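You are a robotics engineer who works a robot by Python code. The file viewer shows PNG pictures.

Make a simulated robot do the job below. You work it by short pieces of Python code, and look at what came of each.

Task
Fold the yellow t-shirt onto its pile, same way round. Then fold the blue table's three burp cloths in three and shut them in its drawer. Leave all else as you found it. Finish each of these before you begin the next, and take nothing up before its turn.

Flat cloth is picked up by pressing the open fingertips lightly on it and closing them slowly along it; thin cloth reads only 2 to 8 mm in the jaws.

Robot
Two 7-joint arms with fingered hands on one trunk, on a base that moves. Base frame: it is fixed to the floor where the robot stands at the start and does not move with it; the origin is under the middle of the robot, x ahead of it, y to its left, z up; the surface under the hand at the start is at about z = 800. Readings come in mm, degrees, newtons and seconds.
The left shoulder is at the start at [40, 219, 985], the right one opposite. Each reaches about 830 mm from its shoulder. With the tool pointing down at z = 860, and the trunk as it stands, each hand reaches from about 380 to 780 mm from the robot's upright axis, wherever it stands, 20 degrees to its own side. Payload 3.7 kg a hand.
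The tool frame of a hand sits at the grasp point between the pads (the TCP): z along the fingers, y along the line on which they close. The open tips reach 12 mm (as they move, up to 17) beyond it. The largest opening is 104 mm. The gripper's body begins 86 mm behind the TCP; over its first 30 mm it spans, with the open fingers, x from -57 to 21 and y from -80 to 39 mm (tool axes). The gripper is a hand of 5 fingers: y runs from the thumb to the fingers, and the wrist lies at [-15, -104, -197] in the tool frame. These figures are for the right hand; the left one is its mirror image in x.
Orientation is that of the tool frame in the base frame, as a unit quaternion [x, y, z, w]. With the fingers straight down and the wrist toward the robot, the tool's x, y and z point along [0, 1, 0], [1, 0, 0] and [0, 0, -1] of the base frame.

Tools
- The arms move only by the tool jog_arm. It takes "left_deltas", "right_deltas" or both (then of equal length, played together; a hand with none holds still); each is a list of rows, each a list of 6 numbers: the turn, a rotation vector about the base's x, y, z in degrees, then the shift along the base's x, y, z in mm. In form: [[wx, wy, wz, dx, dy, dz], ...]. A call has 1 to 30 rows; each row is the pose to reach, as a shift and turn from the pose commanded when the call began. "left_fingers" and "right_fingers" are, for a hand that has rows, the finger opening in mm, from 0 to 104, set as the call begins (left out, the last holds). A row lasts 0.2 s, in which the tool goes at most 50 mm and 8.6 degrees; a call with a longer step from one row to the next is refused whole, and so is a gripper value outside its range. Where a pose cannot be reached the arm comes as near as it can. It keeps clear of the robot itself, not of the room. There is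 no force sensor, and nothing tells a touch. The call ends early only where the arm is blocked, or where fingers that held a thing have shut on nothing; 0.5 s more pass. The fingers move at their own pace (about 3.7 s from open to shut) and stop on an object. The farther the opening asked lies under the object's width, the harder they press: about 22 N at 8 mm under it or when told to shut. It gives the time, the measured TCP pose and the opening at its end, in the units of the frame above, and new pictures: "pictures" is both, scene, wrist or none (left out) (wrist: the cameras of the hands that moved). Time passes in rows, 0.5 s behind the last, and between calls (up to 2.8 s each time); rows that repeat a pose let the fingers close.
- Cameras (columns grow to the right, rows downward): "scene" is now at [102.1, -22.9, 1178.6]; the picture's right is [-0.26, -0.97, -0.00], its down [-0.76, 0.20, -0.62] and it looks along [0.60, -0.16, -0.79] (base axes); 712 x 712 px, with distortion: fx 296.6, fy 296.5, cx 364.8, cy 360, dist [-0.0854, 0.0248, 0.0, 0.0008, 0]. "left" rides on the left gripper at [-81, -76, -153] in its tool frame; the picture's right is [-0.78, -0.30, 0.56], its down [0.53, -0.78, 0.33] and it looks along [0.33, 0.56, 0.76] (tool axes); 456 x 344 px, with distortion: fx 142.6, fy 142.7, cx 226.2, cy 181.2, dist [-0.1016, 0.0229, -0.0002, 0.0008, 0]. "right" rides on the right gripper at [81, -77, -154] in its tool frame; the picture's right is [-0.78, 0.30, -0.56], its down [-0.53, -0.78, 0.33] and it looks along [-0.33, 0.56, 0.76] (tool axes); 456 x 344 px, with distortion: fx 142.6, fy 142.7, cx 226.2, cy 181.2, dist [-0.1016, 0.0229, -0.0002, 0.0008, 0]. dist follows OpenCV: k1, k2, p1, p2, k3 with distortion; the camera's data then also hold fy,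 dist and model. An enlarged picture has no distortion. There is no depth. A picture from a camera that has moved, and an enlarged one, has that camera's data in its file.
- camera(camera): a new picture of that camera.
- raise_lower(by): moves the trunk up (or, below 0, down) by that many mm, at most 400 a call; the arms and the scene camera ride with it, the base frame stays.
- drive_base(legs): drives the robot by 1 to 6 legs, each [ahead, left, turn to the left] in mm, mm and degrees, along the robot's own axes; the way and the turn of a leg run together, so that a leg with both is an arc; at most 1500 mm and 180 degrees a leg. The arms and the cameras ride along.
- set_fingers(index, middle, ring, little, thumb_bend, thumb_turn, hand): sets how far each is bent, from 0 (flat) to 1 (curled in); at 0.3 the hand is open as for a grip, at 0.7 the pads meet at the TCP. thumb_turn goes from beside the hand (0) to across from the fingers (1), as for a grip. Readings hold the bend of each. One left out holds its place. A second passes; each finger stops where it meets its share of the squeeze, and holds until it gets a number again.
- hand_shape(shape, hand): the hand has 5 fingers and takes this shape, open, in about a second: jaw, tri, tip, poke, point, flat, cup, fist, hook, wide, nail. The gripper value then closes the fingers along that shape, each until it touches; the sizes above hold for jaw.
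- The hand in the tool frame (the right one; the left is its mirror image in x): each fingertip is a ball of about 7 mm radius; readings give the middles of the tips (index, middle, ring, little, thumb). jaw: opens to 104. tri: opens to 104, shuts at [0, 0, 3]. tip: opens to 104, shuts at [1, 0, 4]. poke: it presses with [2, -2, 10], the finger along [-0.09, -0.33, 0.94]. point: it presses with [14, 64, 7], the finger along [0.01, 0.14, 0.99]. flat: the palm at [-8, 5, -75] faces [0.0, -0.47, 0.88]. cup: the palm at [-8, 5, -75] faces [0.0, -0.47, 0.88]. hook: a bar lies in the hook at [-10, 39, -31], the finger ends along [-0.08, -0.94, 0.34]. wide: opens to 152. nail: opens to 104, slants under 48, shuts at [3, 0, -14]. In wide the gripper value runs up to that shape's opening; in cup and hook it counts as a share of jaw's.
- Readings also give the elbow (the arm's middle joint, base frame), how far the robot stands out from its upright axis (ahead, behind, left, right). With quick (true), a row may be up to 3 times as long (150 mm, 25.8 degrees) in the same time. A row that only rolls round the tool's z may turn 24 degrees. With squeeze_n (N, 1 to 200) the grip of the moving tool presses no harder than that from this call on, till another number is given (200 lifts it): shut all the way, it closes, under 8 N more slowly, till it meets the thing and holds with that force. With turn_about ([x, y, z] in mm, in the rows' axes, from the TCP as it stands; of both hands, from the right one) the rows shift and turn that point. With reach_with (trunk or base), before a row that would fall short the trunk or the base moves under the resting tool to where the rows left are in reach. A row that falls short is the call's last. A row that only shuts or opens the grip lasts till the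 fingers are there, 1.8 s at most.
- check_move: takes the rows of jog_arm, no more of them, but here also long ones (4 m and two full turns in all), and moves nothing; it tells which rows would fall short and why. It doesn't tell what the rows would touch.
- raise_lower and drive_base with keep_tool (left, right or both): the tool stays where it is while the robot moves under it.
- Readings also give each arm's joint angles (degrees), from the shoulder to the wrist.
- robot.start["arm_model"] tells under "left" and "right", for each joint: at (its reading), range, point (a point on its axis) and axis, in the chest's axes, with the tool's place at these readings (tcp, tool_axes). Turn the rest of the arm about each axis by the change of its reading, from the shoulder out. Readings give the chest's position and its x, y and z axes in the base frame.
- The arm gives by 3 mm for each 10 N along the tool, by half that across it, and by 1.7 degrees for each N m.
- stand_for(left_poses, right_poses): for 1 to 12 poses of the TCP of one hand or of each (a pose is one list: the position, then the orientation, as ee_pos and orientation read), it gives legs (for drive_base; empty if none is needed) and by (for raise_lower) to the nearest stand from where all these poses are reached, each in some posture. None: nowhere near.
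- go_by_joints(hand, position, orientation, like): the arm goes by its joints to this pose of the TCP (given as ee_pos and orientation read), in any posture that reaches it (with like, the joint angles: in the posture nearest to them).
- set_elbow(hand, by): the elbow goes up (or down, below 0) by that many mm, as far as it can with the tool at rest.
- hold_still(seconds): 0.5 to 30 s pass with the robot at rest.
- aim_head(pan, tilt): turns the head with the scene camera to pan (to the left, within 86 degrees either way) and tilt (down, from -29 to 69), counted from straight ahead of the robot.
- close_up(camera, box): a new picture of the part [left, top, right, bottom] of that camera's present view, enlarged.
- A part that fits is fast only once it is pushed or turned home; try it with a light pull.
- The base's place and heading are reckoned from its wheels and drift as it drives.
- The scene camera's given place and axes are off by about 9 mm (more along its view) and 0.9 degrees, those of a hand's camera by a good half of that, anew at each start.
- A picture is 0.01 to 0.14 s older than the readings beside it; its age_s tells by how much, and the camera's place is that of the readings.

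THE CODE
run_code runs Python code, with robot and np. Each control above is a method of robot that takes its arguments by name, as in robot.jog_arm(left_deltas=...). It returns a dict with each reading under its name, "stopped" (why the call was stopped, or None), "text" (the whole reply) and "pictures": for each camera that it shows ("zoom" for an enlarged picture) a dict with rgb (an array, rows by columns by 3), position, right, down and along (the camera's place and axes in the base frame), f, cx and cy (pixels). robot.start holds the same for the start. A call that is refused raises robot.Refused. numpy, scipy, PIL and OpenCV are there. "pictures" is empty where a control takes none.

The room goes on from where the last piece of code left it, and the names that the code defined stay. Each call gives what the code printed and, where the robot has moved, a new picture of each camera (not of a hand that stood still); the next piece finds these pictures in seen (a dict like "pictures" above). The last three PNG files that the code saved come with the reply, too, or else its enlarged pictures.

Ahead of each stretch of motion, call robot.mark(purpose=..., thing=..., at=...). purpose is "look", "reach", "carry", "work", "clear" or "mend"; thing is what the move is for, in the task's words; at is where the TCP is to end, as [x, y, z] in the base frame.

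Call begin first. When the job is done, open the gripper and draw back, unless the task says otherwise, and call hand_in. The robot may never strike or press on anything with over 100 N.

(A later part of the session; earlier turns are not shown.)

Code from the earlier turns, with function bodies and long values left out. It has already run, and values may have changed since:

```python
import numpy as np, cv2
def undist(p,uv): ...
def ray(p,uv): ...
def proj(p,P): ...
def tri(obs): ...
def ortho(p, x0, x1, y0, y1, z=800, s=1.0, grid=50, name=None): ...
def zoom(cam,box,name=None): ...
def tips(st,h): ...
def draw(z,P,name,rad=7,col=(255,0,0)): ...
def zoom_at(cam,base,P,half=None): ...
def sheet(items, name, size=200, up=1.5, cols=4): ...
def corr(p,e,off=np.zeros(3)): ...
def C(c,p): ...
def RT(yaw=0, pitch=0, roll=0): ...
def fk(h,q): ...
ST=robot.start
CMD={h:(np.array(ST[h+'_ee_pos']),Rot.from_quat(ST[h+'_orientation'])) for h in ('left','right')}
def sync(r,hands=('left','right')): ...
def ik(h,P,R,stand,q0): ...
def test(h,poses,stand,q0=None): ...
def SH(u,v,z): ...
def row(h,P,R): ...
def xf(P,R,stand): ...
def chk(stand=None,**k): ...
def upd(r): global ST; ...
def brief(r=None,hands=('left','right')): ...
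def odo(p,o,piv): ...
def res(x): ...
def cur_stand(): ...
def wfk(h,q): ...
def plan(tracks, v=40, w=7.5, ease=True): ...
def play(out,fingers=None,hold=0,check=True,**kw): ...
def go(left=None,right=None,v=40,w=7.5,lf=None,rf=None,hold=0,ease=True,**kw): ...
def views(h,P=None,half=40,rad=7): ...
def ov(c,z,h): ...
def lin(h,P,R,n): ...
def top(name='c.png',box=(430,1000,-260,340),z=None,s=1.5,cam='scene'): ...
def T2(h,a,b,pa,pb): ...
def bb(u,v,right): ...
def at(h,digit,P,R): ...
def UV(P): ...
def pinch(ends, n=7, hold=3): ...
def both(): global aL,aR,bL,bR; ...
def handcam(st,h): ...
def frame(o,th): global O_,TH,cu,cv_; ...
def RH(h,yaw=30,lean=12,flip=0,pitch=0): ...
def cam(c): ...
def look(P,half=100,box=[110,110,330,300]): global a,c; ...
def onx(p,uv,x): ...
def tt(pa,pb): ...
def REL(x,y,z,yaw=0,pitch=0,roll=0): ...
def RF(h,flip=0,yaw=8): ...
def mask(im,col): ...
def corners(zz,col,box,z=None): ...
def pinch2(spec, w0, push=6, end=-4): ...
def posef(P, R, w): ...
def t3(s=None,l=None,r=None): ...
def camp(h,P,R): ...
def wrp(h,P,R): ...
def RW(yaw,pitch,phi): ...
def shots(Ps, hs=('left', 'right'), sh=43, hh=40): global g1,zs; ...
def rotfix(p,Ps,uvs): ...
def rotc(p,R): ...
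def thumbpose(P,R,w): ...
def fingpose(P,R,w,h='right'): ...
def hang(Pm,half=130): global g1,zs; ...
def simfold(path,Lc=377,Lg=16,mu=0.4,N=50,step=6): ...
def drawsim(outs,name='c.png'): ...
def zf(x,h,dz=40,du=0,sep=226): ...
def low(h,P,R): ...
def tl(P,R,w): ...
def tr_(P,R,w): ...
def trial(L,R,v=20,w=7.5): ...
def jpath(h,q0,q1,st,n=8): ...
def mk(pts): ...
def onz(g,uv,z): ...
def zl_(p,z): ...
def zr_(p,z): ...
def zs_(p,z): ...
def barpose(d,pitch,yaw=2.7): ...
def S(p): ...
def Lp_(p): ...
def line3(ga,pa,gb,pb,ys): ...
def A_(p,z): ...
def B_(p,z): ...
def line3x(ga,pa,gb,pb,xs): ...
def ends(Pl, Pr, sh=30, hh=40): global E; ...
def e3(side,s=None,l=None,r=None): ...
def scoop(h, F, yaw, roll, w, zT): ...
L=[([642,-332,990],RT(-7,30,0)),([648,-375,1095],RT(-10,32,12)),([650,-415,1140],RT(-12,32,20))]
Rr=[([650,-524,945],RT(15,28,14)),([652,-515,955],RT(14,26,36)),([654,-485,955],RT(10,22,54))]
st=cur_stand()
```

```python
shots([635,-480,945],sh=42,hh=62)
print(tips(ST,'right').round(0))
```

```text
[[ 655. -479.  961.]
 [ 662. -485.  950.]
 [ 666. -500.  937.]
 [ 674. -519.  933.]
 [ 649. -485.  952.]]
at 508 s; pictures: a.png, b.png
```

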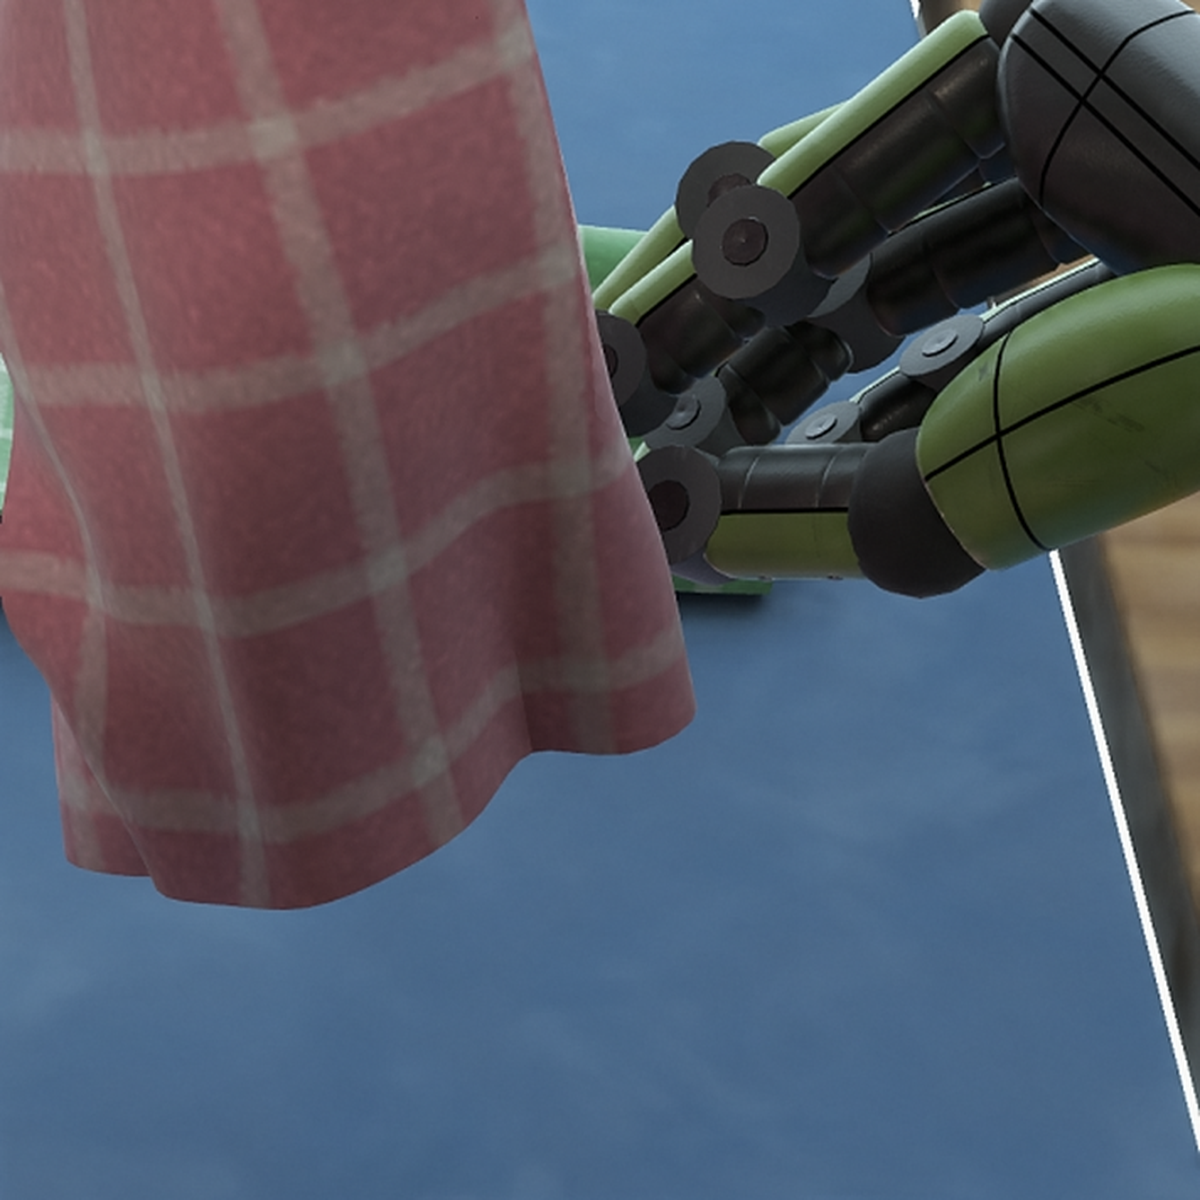

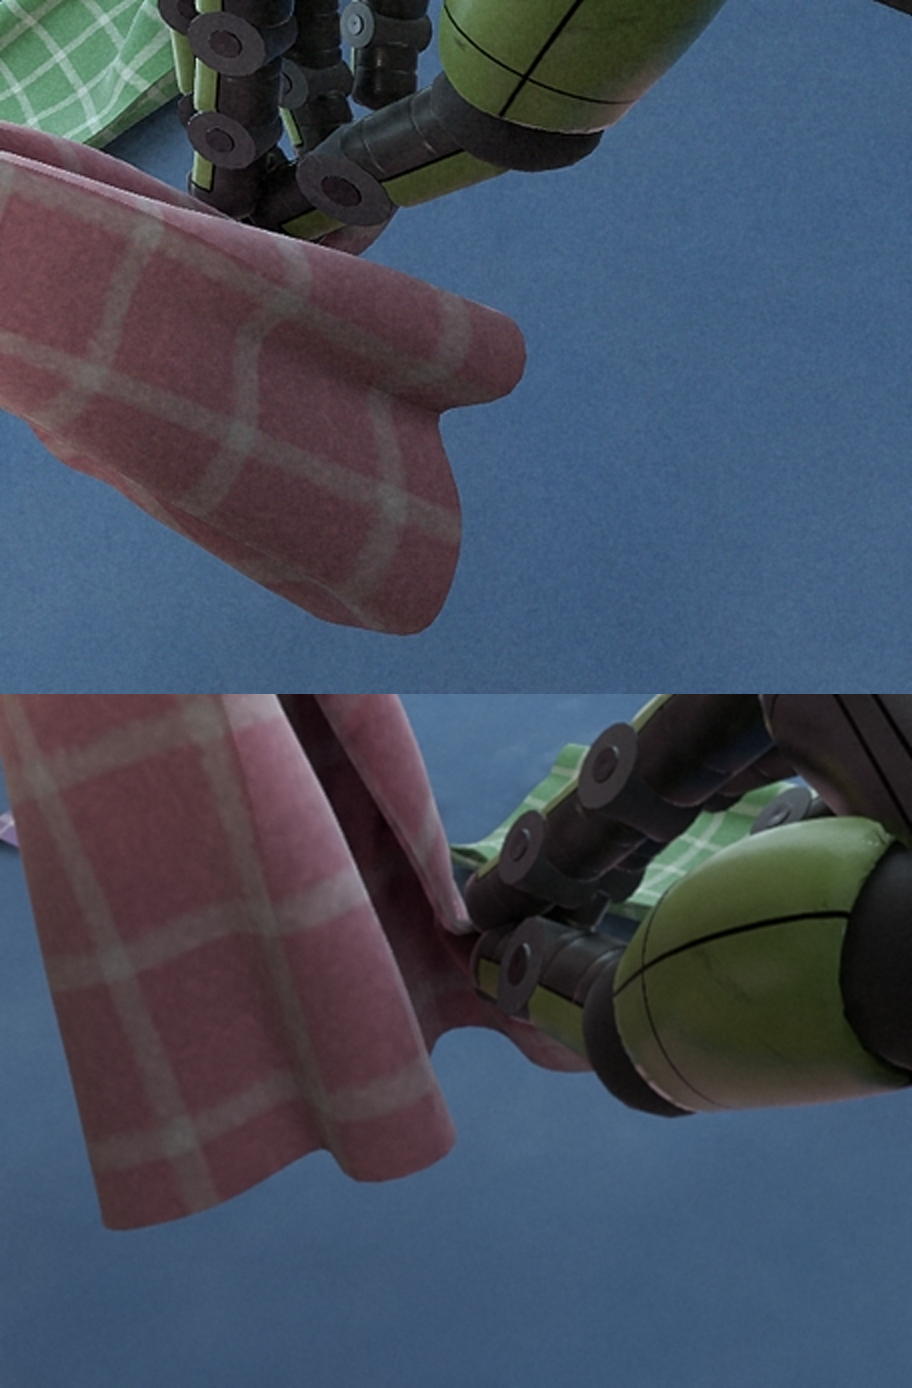

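```python
print('X(9,s9)',t3(s=(590,672),l=(430,380),r=(316,1108)))
print('X(9,s8)',t3(s=(572,483),l=(275,307),r=(270,932)))
print('X(9,s7)',t3(s=(555,268),l=(143,240),r=(213,722)))
print('X(10,s9)',t3(s=(428,765),l=(390,502),r=(180,1140)))
print('X(10,s8)',t3(s=(385,578),l=(238,437),r=(118,968)))
print('fold end',t3(s=(692,715),l=(520,335),r=(440,1165)))
print('thumb joint',t3(s=(668,503),l=(341,191),r=(520,965)))
print('index tip',t3(l=(222,195),r=(492,903)))
print('s8 fold',t3(s=(628,462),l=(290,243),r=(355,885)))
```

```text
X(9,s9) (array([ 604.1, -477.8,  963.5]), [1.7, 3.0, 2.0])
X(9,s8) (array([ 611.1, -471.4,  989.8]), [2.9, 4.4, 2.3])
X(9,s7) (array([ 616.1, -466.4, 1019.3]), [2.6, 3.3, 1.0])
X(10,s9) (array([ 593.4, -456.4,  956.8]), [2.1, 3.2, 1.5])
X(10,s8) (array([ 599.2, -448.2,  983.7]), [2.4, 3.4, 1.3])
fold end (array([ 610.1, -493.4,  951.8]), [1.9, 2.9, 1.5])
thumb joint (array([ 641.2, -490.3,  963.7]), [1.9, 2.9, 1.6])
index tip (array([ 665.7, -465.1,  951.1]), [1.5, 1.5])
s8 fold (array([ 620.3, -479.9,  989.6]), [3.9, 3.0, 1.0])
at 508 s; pictures: none, as the robot has not moved
```

```python
robot.mark(purpose='mend',thing='pink burp cloth',at=[572,-338,826])
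L=[([690,-362,1090],RT(-10,32,5)),([725,-336,1030],RT(-8,32,-6)),([685,-336,940],RT(-8,34,-7)),([622,-337,860],RT(-8,40,-8)),([574,-338,826],RT(-8,45,-8))]
Rr=[([695,-520,995],RT(16,28,30)),([730,-524,1030],RT(18,30,12)),([690,-524,950],RT(18,32,11)),([630,-523,890],RT(20,35,11)),([590,-519,872],RT(20,38,11))]
print(trial(L,Rr,v=20)); st=cur_stand(); test('left',L,st); test('right',Rr,st)
print([round(np.linalg.norm(camp('left',*a)-camp('right',*b))) for a,b in zip(L,Rr)],[round(np.linalg.norm(np.array(a[0])-b[0])) for a,b in zip(L,Rr)])
go(left=L,right=Rr,v=[22,22,22,20,14])
brief()
shots([620,-430,830],sh=75,hh=95)
```

```text
(22, 'every row is in reach')
left [ 690 -362 1090] [ 83.  22. -69.  98.  25. -76.  58.] err 0.0 elbow [ 390.  -76. 1105.]
left [ 725 -336 1030] [ 73.  27. -65.  92.  25. -57.  57.] err 0.0 elbow [ 370.  -50. 1058.]
left [ 685 -336  940] [ 56.  30. -61. 101.   9. -54.  62.] err 0.0 elbow [328. -39. 980.]
left [ 622 -337  860] [ 31.  30. -54. 109. -16. -46.  66.] err 0.0 elbow [245. -40. 897.]
left [ 574 -338  826] [ 15.  29. -49. 112. -35. -39.  71.] err 0.0 elbow [175. -50. 860.]
right [ 695 -520  995] [ 49.  40. -36.  93.  67. -43.  20.] err 0.0 elbow [ 330. -817.  984.]
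right [ 730 -524 1030] [ 61.  38. -44.  92.  49. -50.  28.] err 0.0 elbow [ 363. -803. 1022.]
right [ 690 -524  950] [ 46.  42. -43. 103.  35. -43.  36.] err 0.0 elbow [ 318. -821.  973.]
right [ 630 -523  890] [ 28.  44. -38. 112.  23. -35.  40.] err 0.0 elbow [ 255. -837.  933.]
right [ 590 -519  872] [ 15.  43. -33. 118.  12. -32.  43.] err 0.0 elbow [ 211. -837.  909.]
[152, 147, 150, 165, 171] [184, 188, 188, 189, 187]
t 512.5 base [64.8, -411.6, 2.9] chest [67.5, -414.6, 1133.4]
left [ 575.  -338.8  825.5] d [ 1.  -0.8 -0.5] w 0.0 q [ 10.  24. -41. 112. -31. -35.  61.] elb [154. -75. 845.]
right [ 591.2 -518.8  871.2] d [ 1.2  0.2 -0.8] w 0.0 q [ 15.  43. -32. 118.  13. -32.  41.] elb [ 210. -833.  907.]
at 512 s; pictures: scene, right, left, a.png, b.png
```

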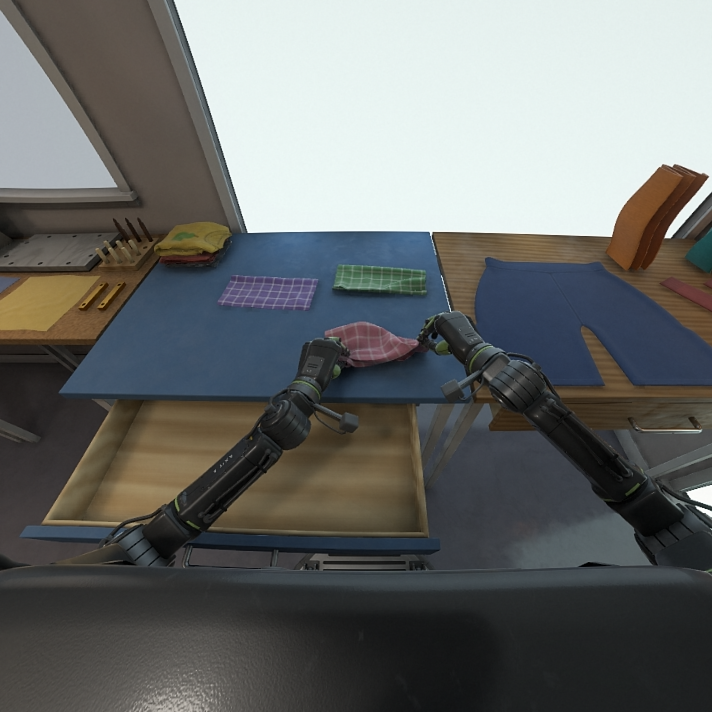

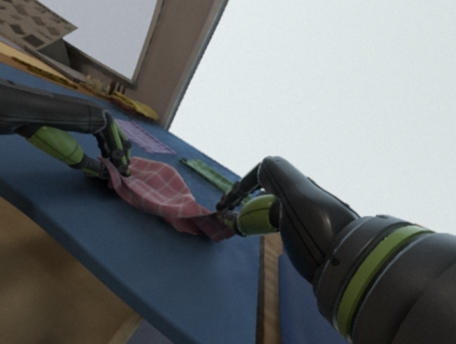

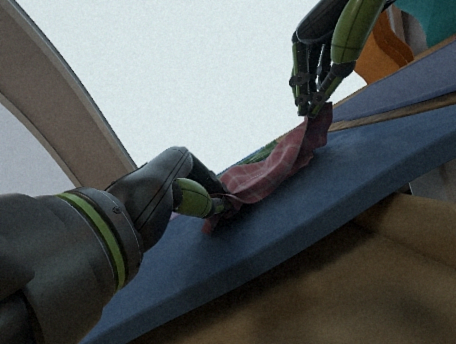

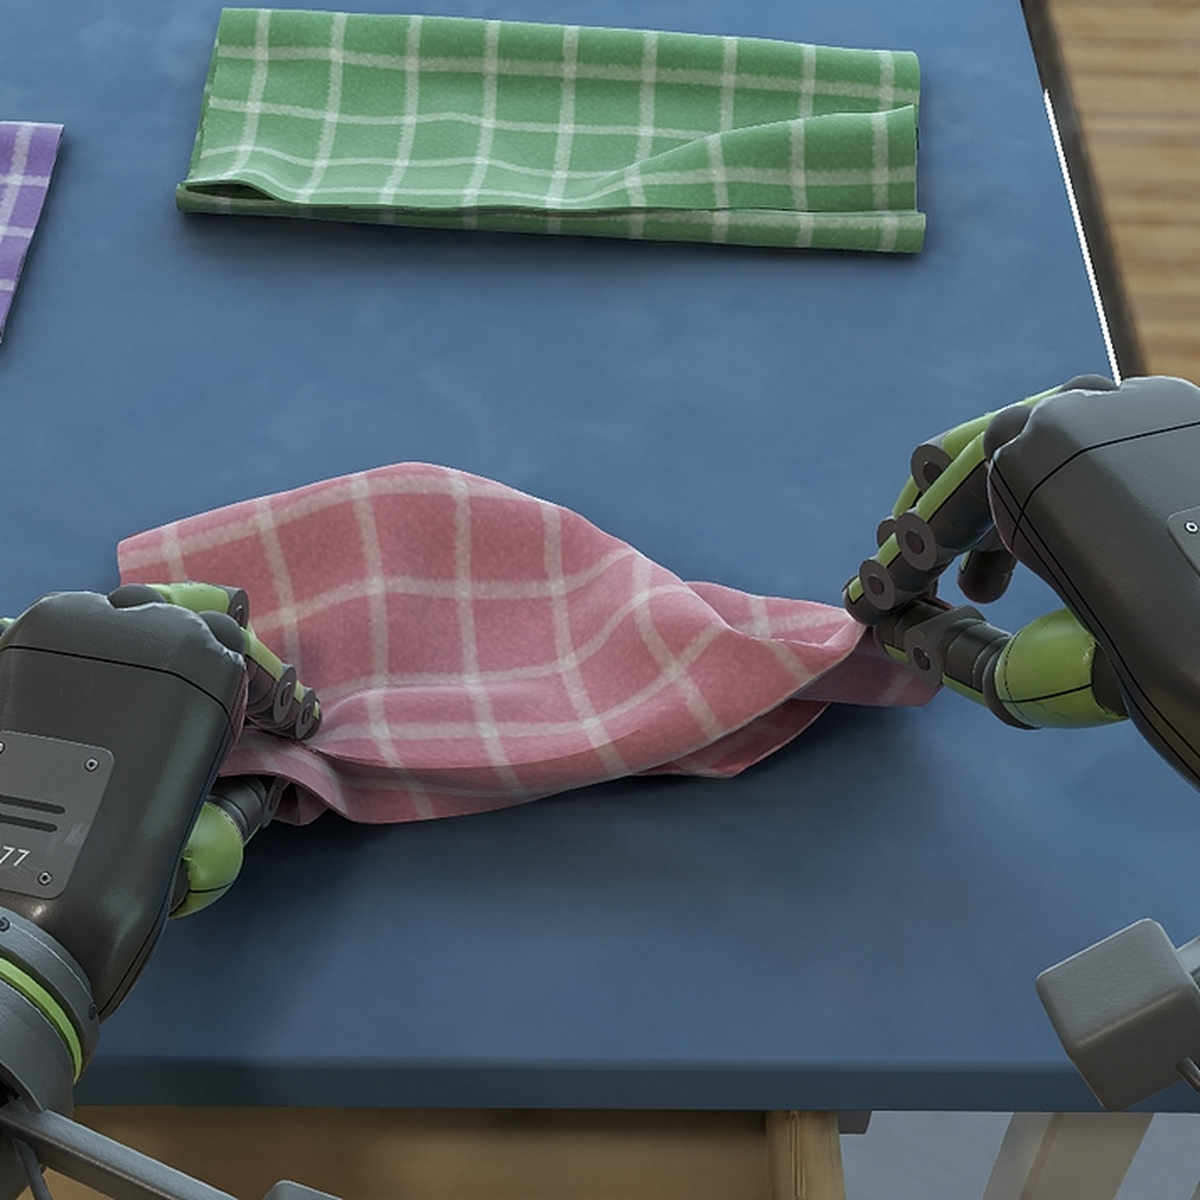

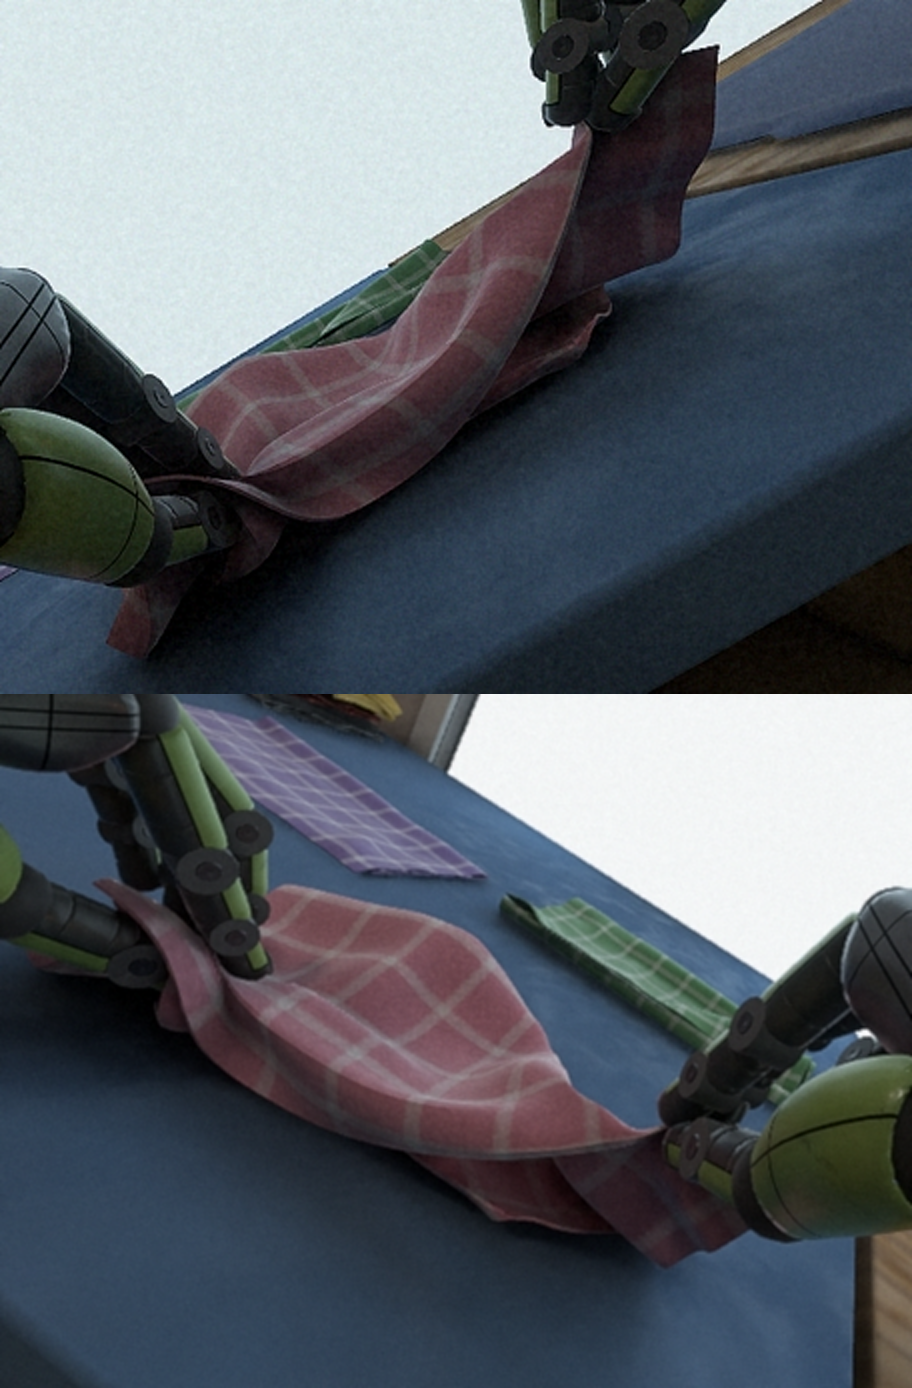

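```python
print(tips(ST,'left').round(0))
RL=RT(-8,45,-8)
T0=CMD['left'][0]+RL.apply([0,-7,2.3])
rows=[]
for k in range(1,10):
    wk=min(5.2*max(k-0.3,0),40); T=T0+np.array([np.interp(k,[0,3,9],[0,0,-17]),np.interp(k,[0,3,9],[0,0,8]),np.interp(k,[0,9],[0,0])])
    rows.append(thumbpose(T,RL,wk))
play({'left':rows},{'left':40},hold=1)
brief(hands=['left']); print(tips(ST,'left').round(0))
ends([560,-330,820],[590,-520,860],sh=40,hh=50)
```

```text
[[ 580. -346.  825.]
 [ 582. -330.  823.]
 [ 582. -312.  822.]
 [ 578. -296.  831.]
 [ 571. -339.  817.]]
t 514.6 base [64.8, -411.6, 2.9] chest [67.4, -414.5, 1133.4]
left [ 571.6 -332.4  839.3] d [ 0.6 -0.4 -0.8] w 39.9 q [ 11.  25. -41. 114. -28. -37.  60.] elb [156. -65. 850.]
[[ 593. -341.  856.]
 [ 595. -325.  854.]
 [ 598. -309.  856.]
 [ 594. -292.  864.]
 [ 553. -331.  817.]]
at 515 s; pictures: scene, left, a.png, b.png
```

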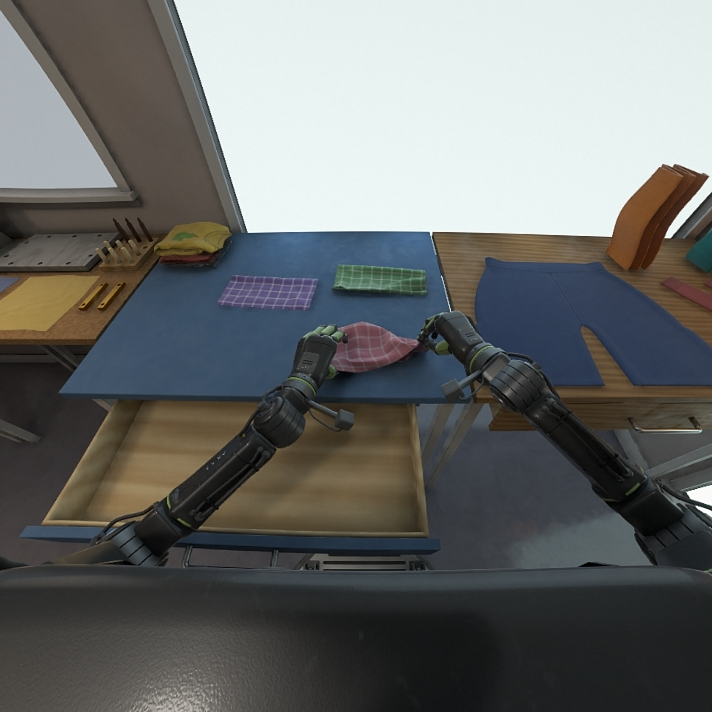

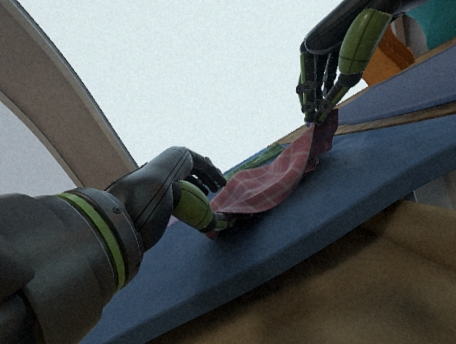

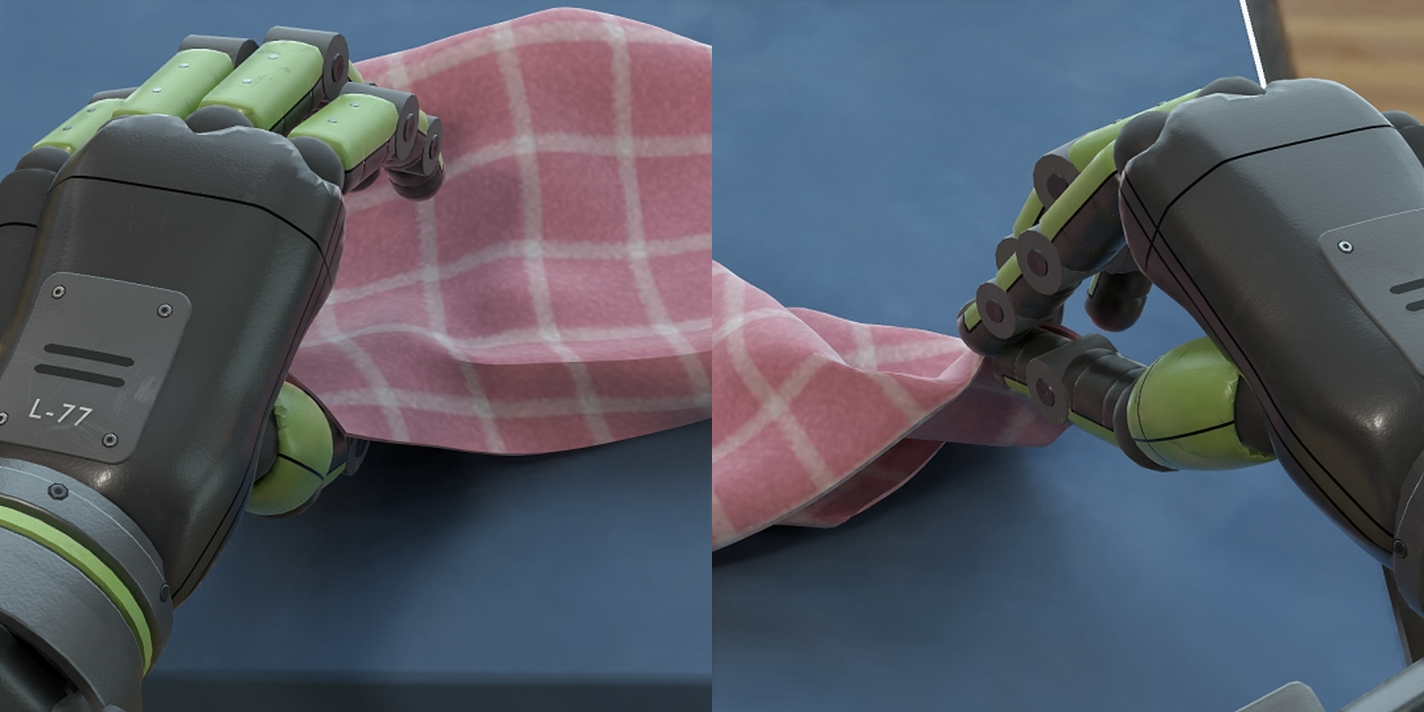

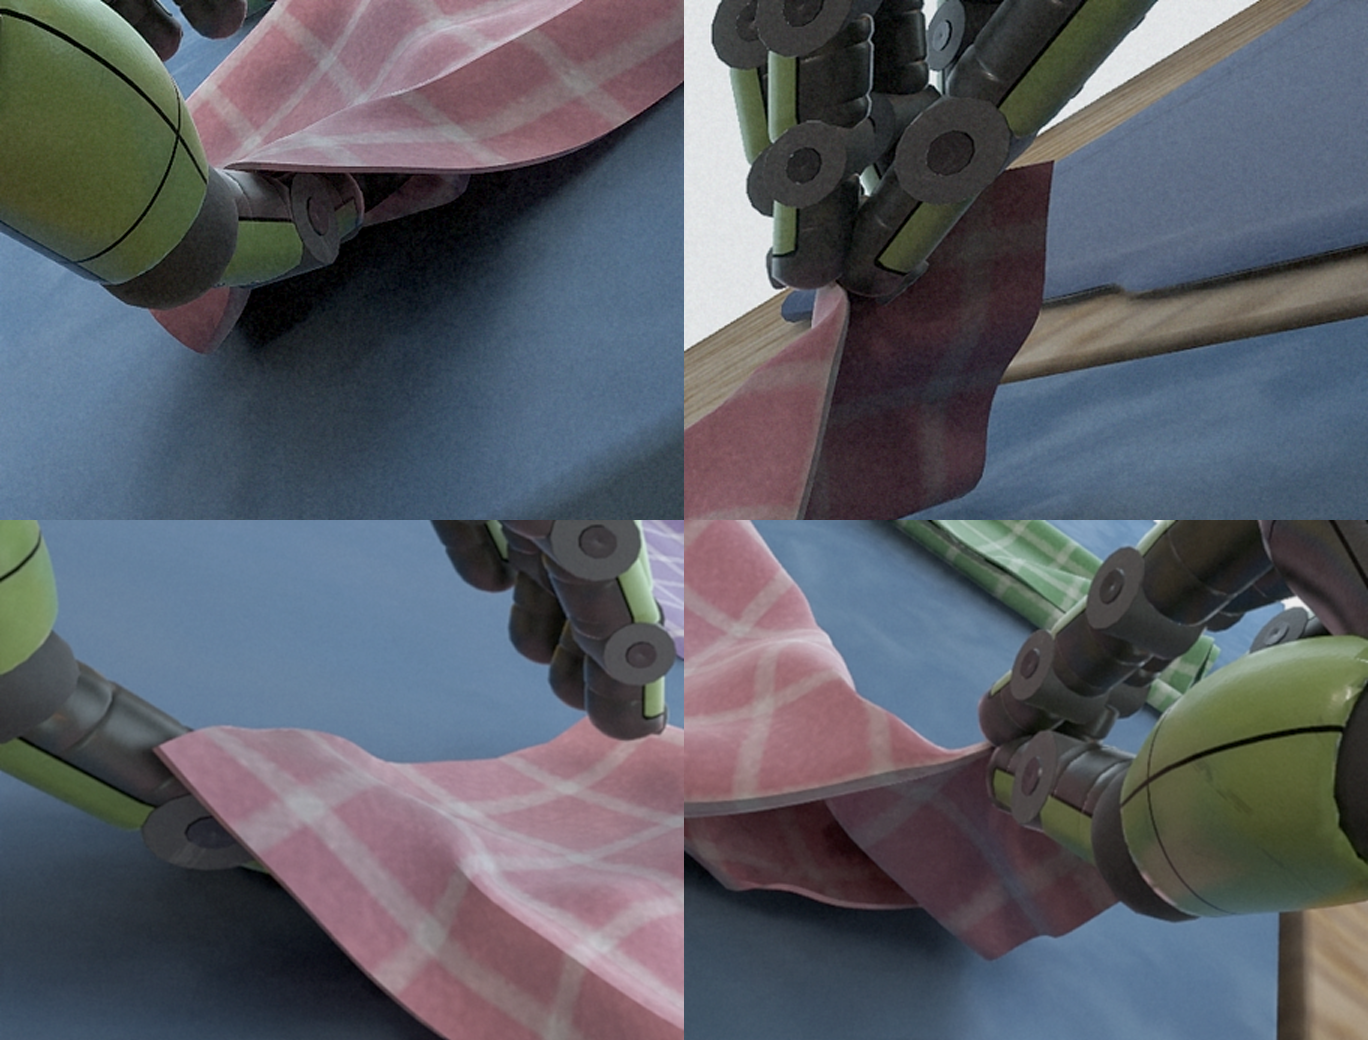

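```python
print('corner',e3('l',l=(225,167),r=(155,748)))
print('X11',e3('l',s=(388,400),r=(312,810)),'X21',e3('l',s=(483,408),r=(425,932)))
print('edge s1',e3('l',s=(403,440),r=(250,852)),'edge s2',e3('l',s=(497,452),r=(378,985)))
print('joint',e3('l',s=(357,455),l=(318,214),r=(203,833)))
print('index',e3('l',s=(418,175),r=(625,705)),tips(ST,'left')[0])
for nm,P in (('X11',e3('l',s=(388,400),r=(312,810))[0]),('X21',e3('l',s=(483,408),r=(425,932))[0])): print(nm,(proj(E['ll'],[P])[0]*1.5).round())
```

```text
corner (array([ 532.6, -328. ,  837.7]), [5.1, 5.1])
X11 (array([ 547.4, -340.6,  825.2]), [1.5, 1.5]) X21 (array([ 555.9, -362.5,  811.2]), [0.9, 0.9])
edge s1 (array([ 537.8, -344.8,  820.7]), [0.7, 0.7]) edge s2 (array([ 547.5, -366.4,  804.1]), [0.7, 0.7])
joint (array([ 534.9, -335. ,  821.9]), [3.3, 3.7, 2.9])
index (array([ 598.3, -344.7,  850.3]), [1.3, 1.3]) [ 592.7 -341.5  856.3]
X11 [346. 169.]
X21 [475. 152.]
at 515 s; pictures: none, as the robot has not moved
```

```python
RL=RT(-6,45,-8)
play({'left':[thumbpose([553-2.2*k,-331-4.6*k,817-0.6*k],RL,40) for k in (1,2,3)]})
rows=[thumbpose([546.5,-345,815.5+k*0.5],RT(-6,45-0.6*k,-8),max(40-5.2*max(k-0.3,0),2)) for k in range(1,9)]
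play({'left':rows},{'left':0},hold=3)
brief(hands=['left']); print(ST['left_fingertips'])
L=[([556,-340,850],RT(-7,38,-9)),([585,-326,905],RT(-10,34,-11))]
Rr=[([590,-519,880],RT(20,37,11)),([594,-518,912],RT(21,34,13))]
go(left=L,right=Rr,v=[10,16])
brief()
shots([600,-425,870],sh=80,hh=100)
```

```text
t 518.2 base [64.8, -411.6, 2.9] chest [67.4, -414.6, 1133.1]
left [ 552.  -346.   826.1] d [ 0.9 -0.8 -0.3] w 0.0 q [  9.  23. -43. 117. -28. -44.  58.] elb [151. -78. 843.]
[[-5.9, 3.1, 4.2], [13.2, 1.2, 4.7], [27.1, 0.4, 0.1], [41.3, 0.8, -12.6], [-0.5, -11.9, 3.7]]
t 520.4 base [64.8, -411.6, 2.9] chest [68.1, -414.5, 1132.8]
left [ 585.4 -326.5  904. ] d [ 0.4 -0.5 -1. ] w 0.0 q [ 28.  32. -42. 121.   6. -54.  49.] elb [230. -30. 897.]
right [ 595.4 -517.9  911.3] d [ 1.4  0.1 -0.7] w 0.0 q [ 25.  47. -35. 120.  26. -39.  40.] elb [ 242. -850.  939.]
at 521 s; pictures: scene, right, left, a.png, b.png
```

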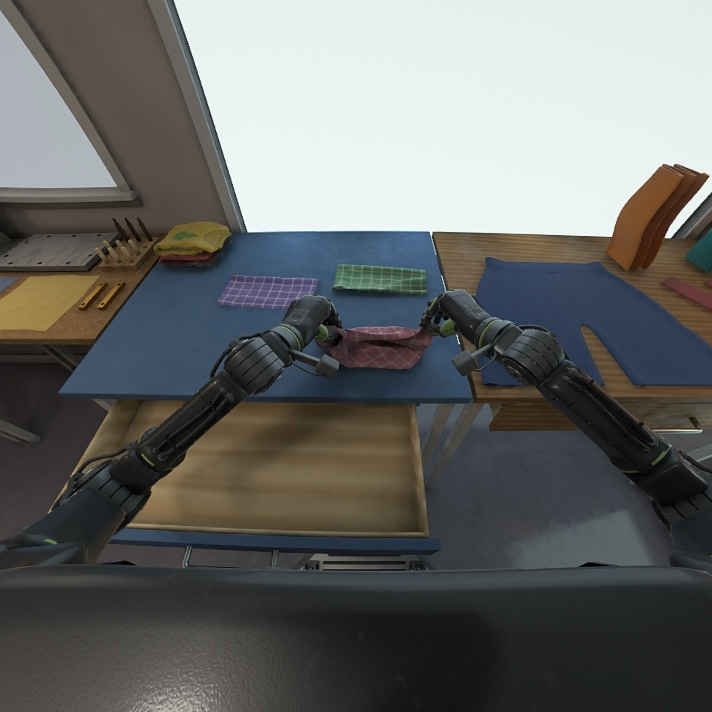

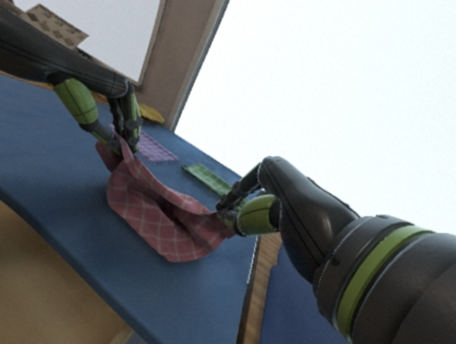

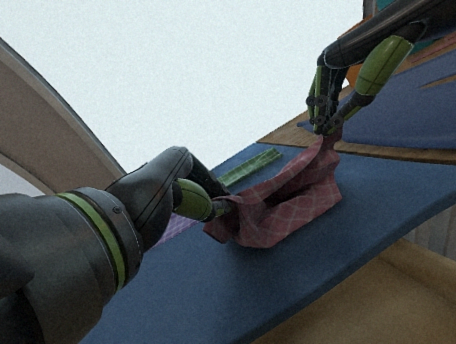

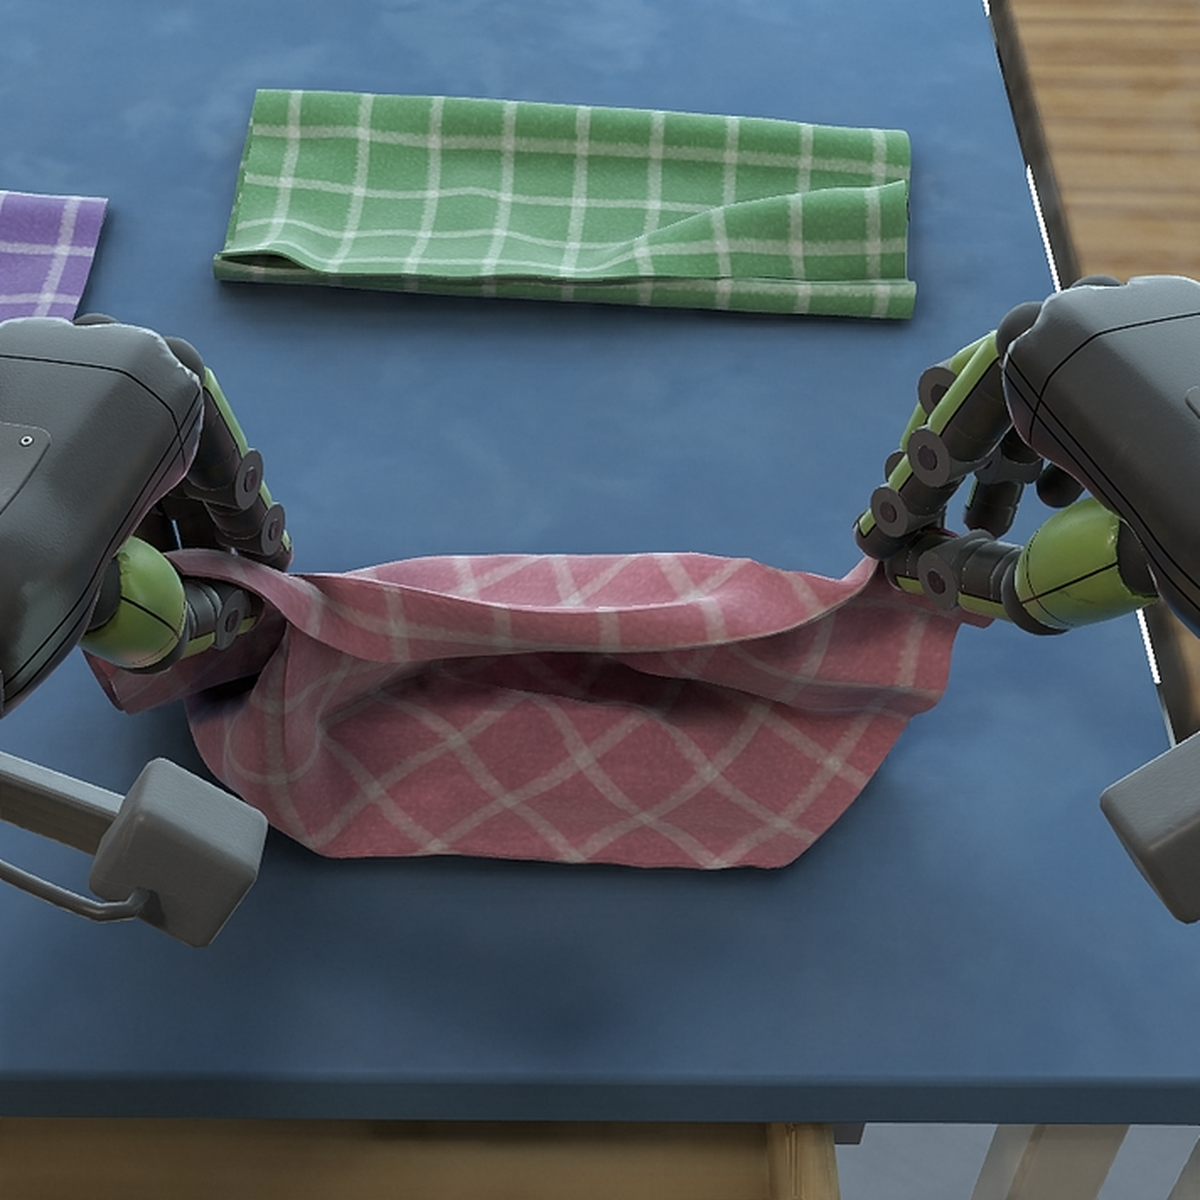

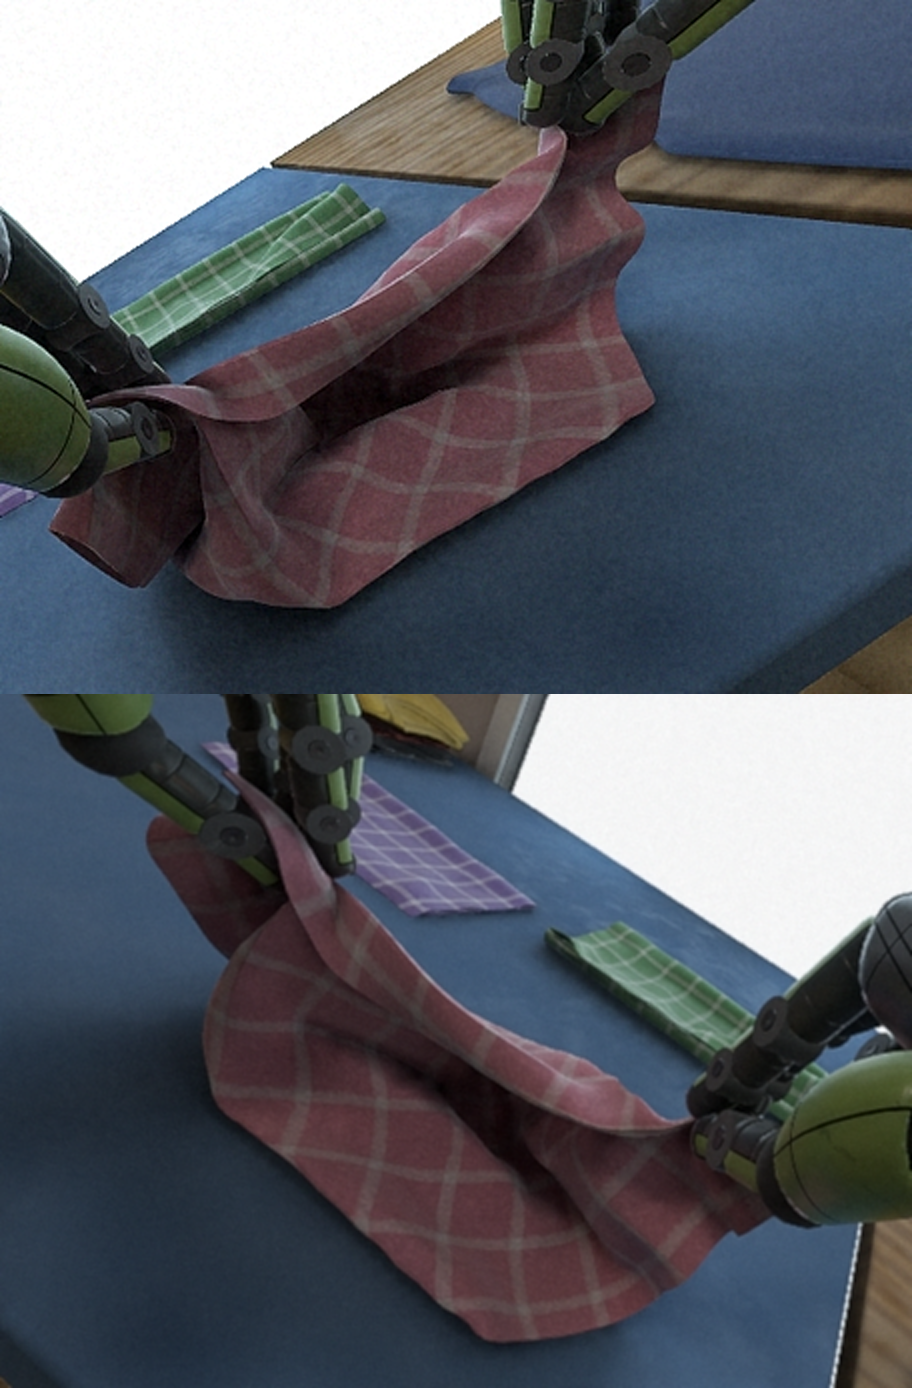

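```python
L=[([625,-324,1000],RT(-11,33,-12)),([665,-320,1110],RT(-12,33,-12))]
Rr=[([632,-518,1010],RT(22,33,14)),([672,-517,1125],RT(22,33,14))]
print(trial(L,Rr,v=22))
go(left=L,right=Rr,v=22,hold=2)
brief()
shots([665,-420,990],sh=120,hh=135)
```

```text
(12, 'every row is in reach')
t 523.8 base [64.8, -411.6, 2.9] chest [69.7, -414.6, 1132.4]
left [ 666.  -321.  1109.6] d [ 1.  -1.  -0.4] w 0.0 q [ 64.  26. -38. 105.  36. -70.  38.] elb [ 355.  -49. 1021.]
right [ 673.6 -517.1 1124.7] d [ 1.6 -0.1 -0.3] w 0.0 q [ 66.  42. -37. 104.  57. -60.  30.] elb [ 361. -818. 1048.]
at 526 s; pictures: scene, right, left, a.png, b.png
```

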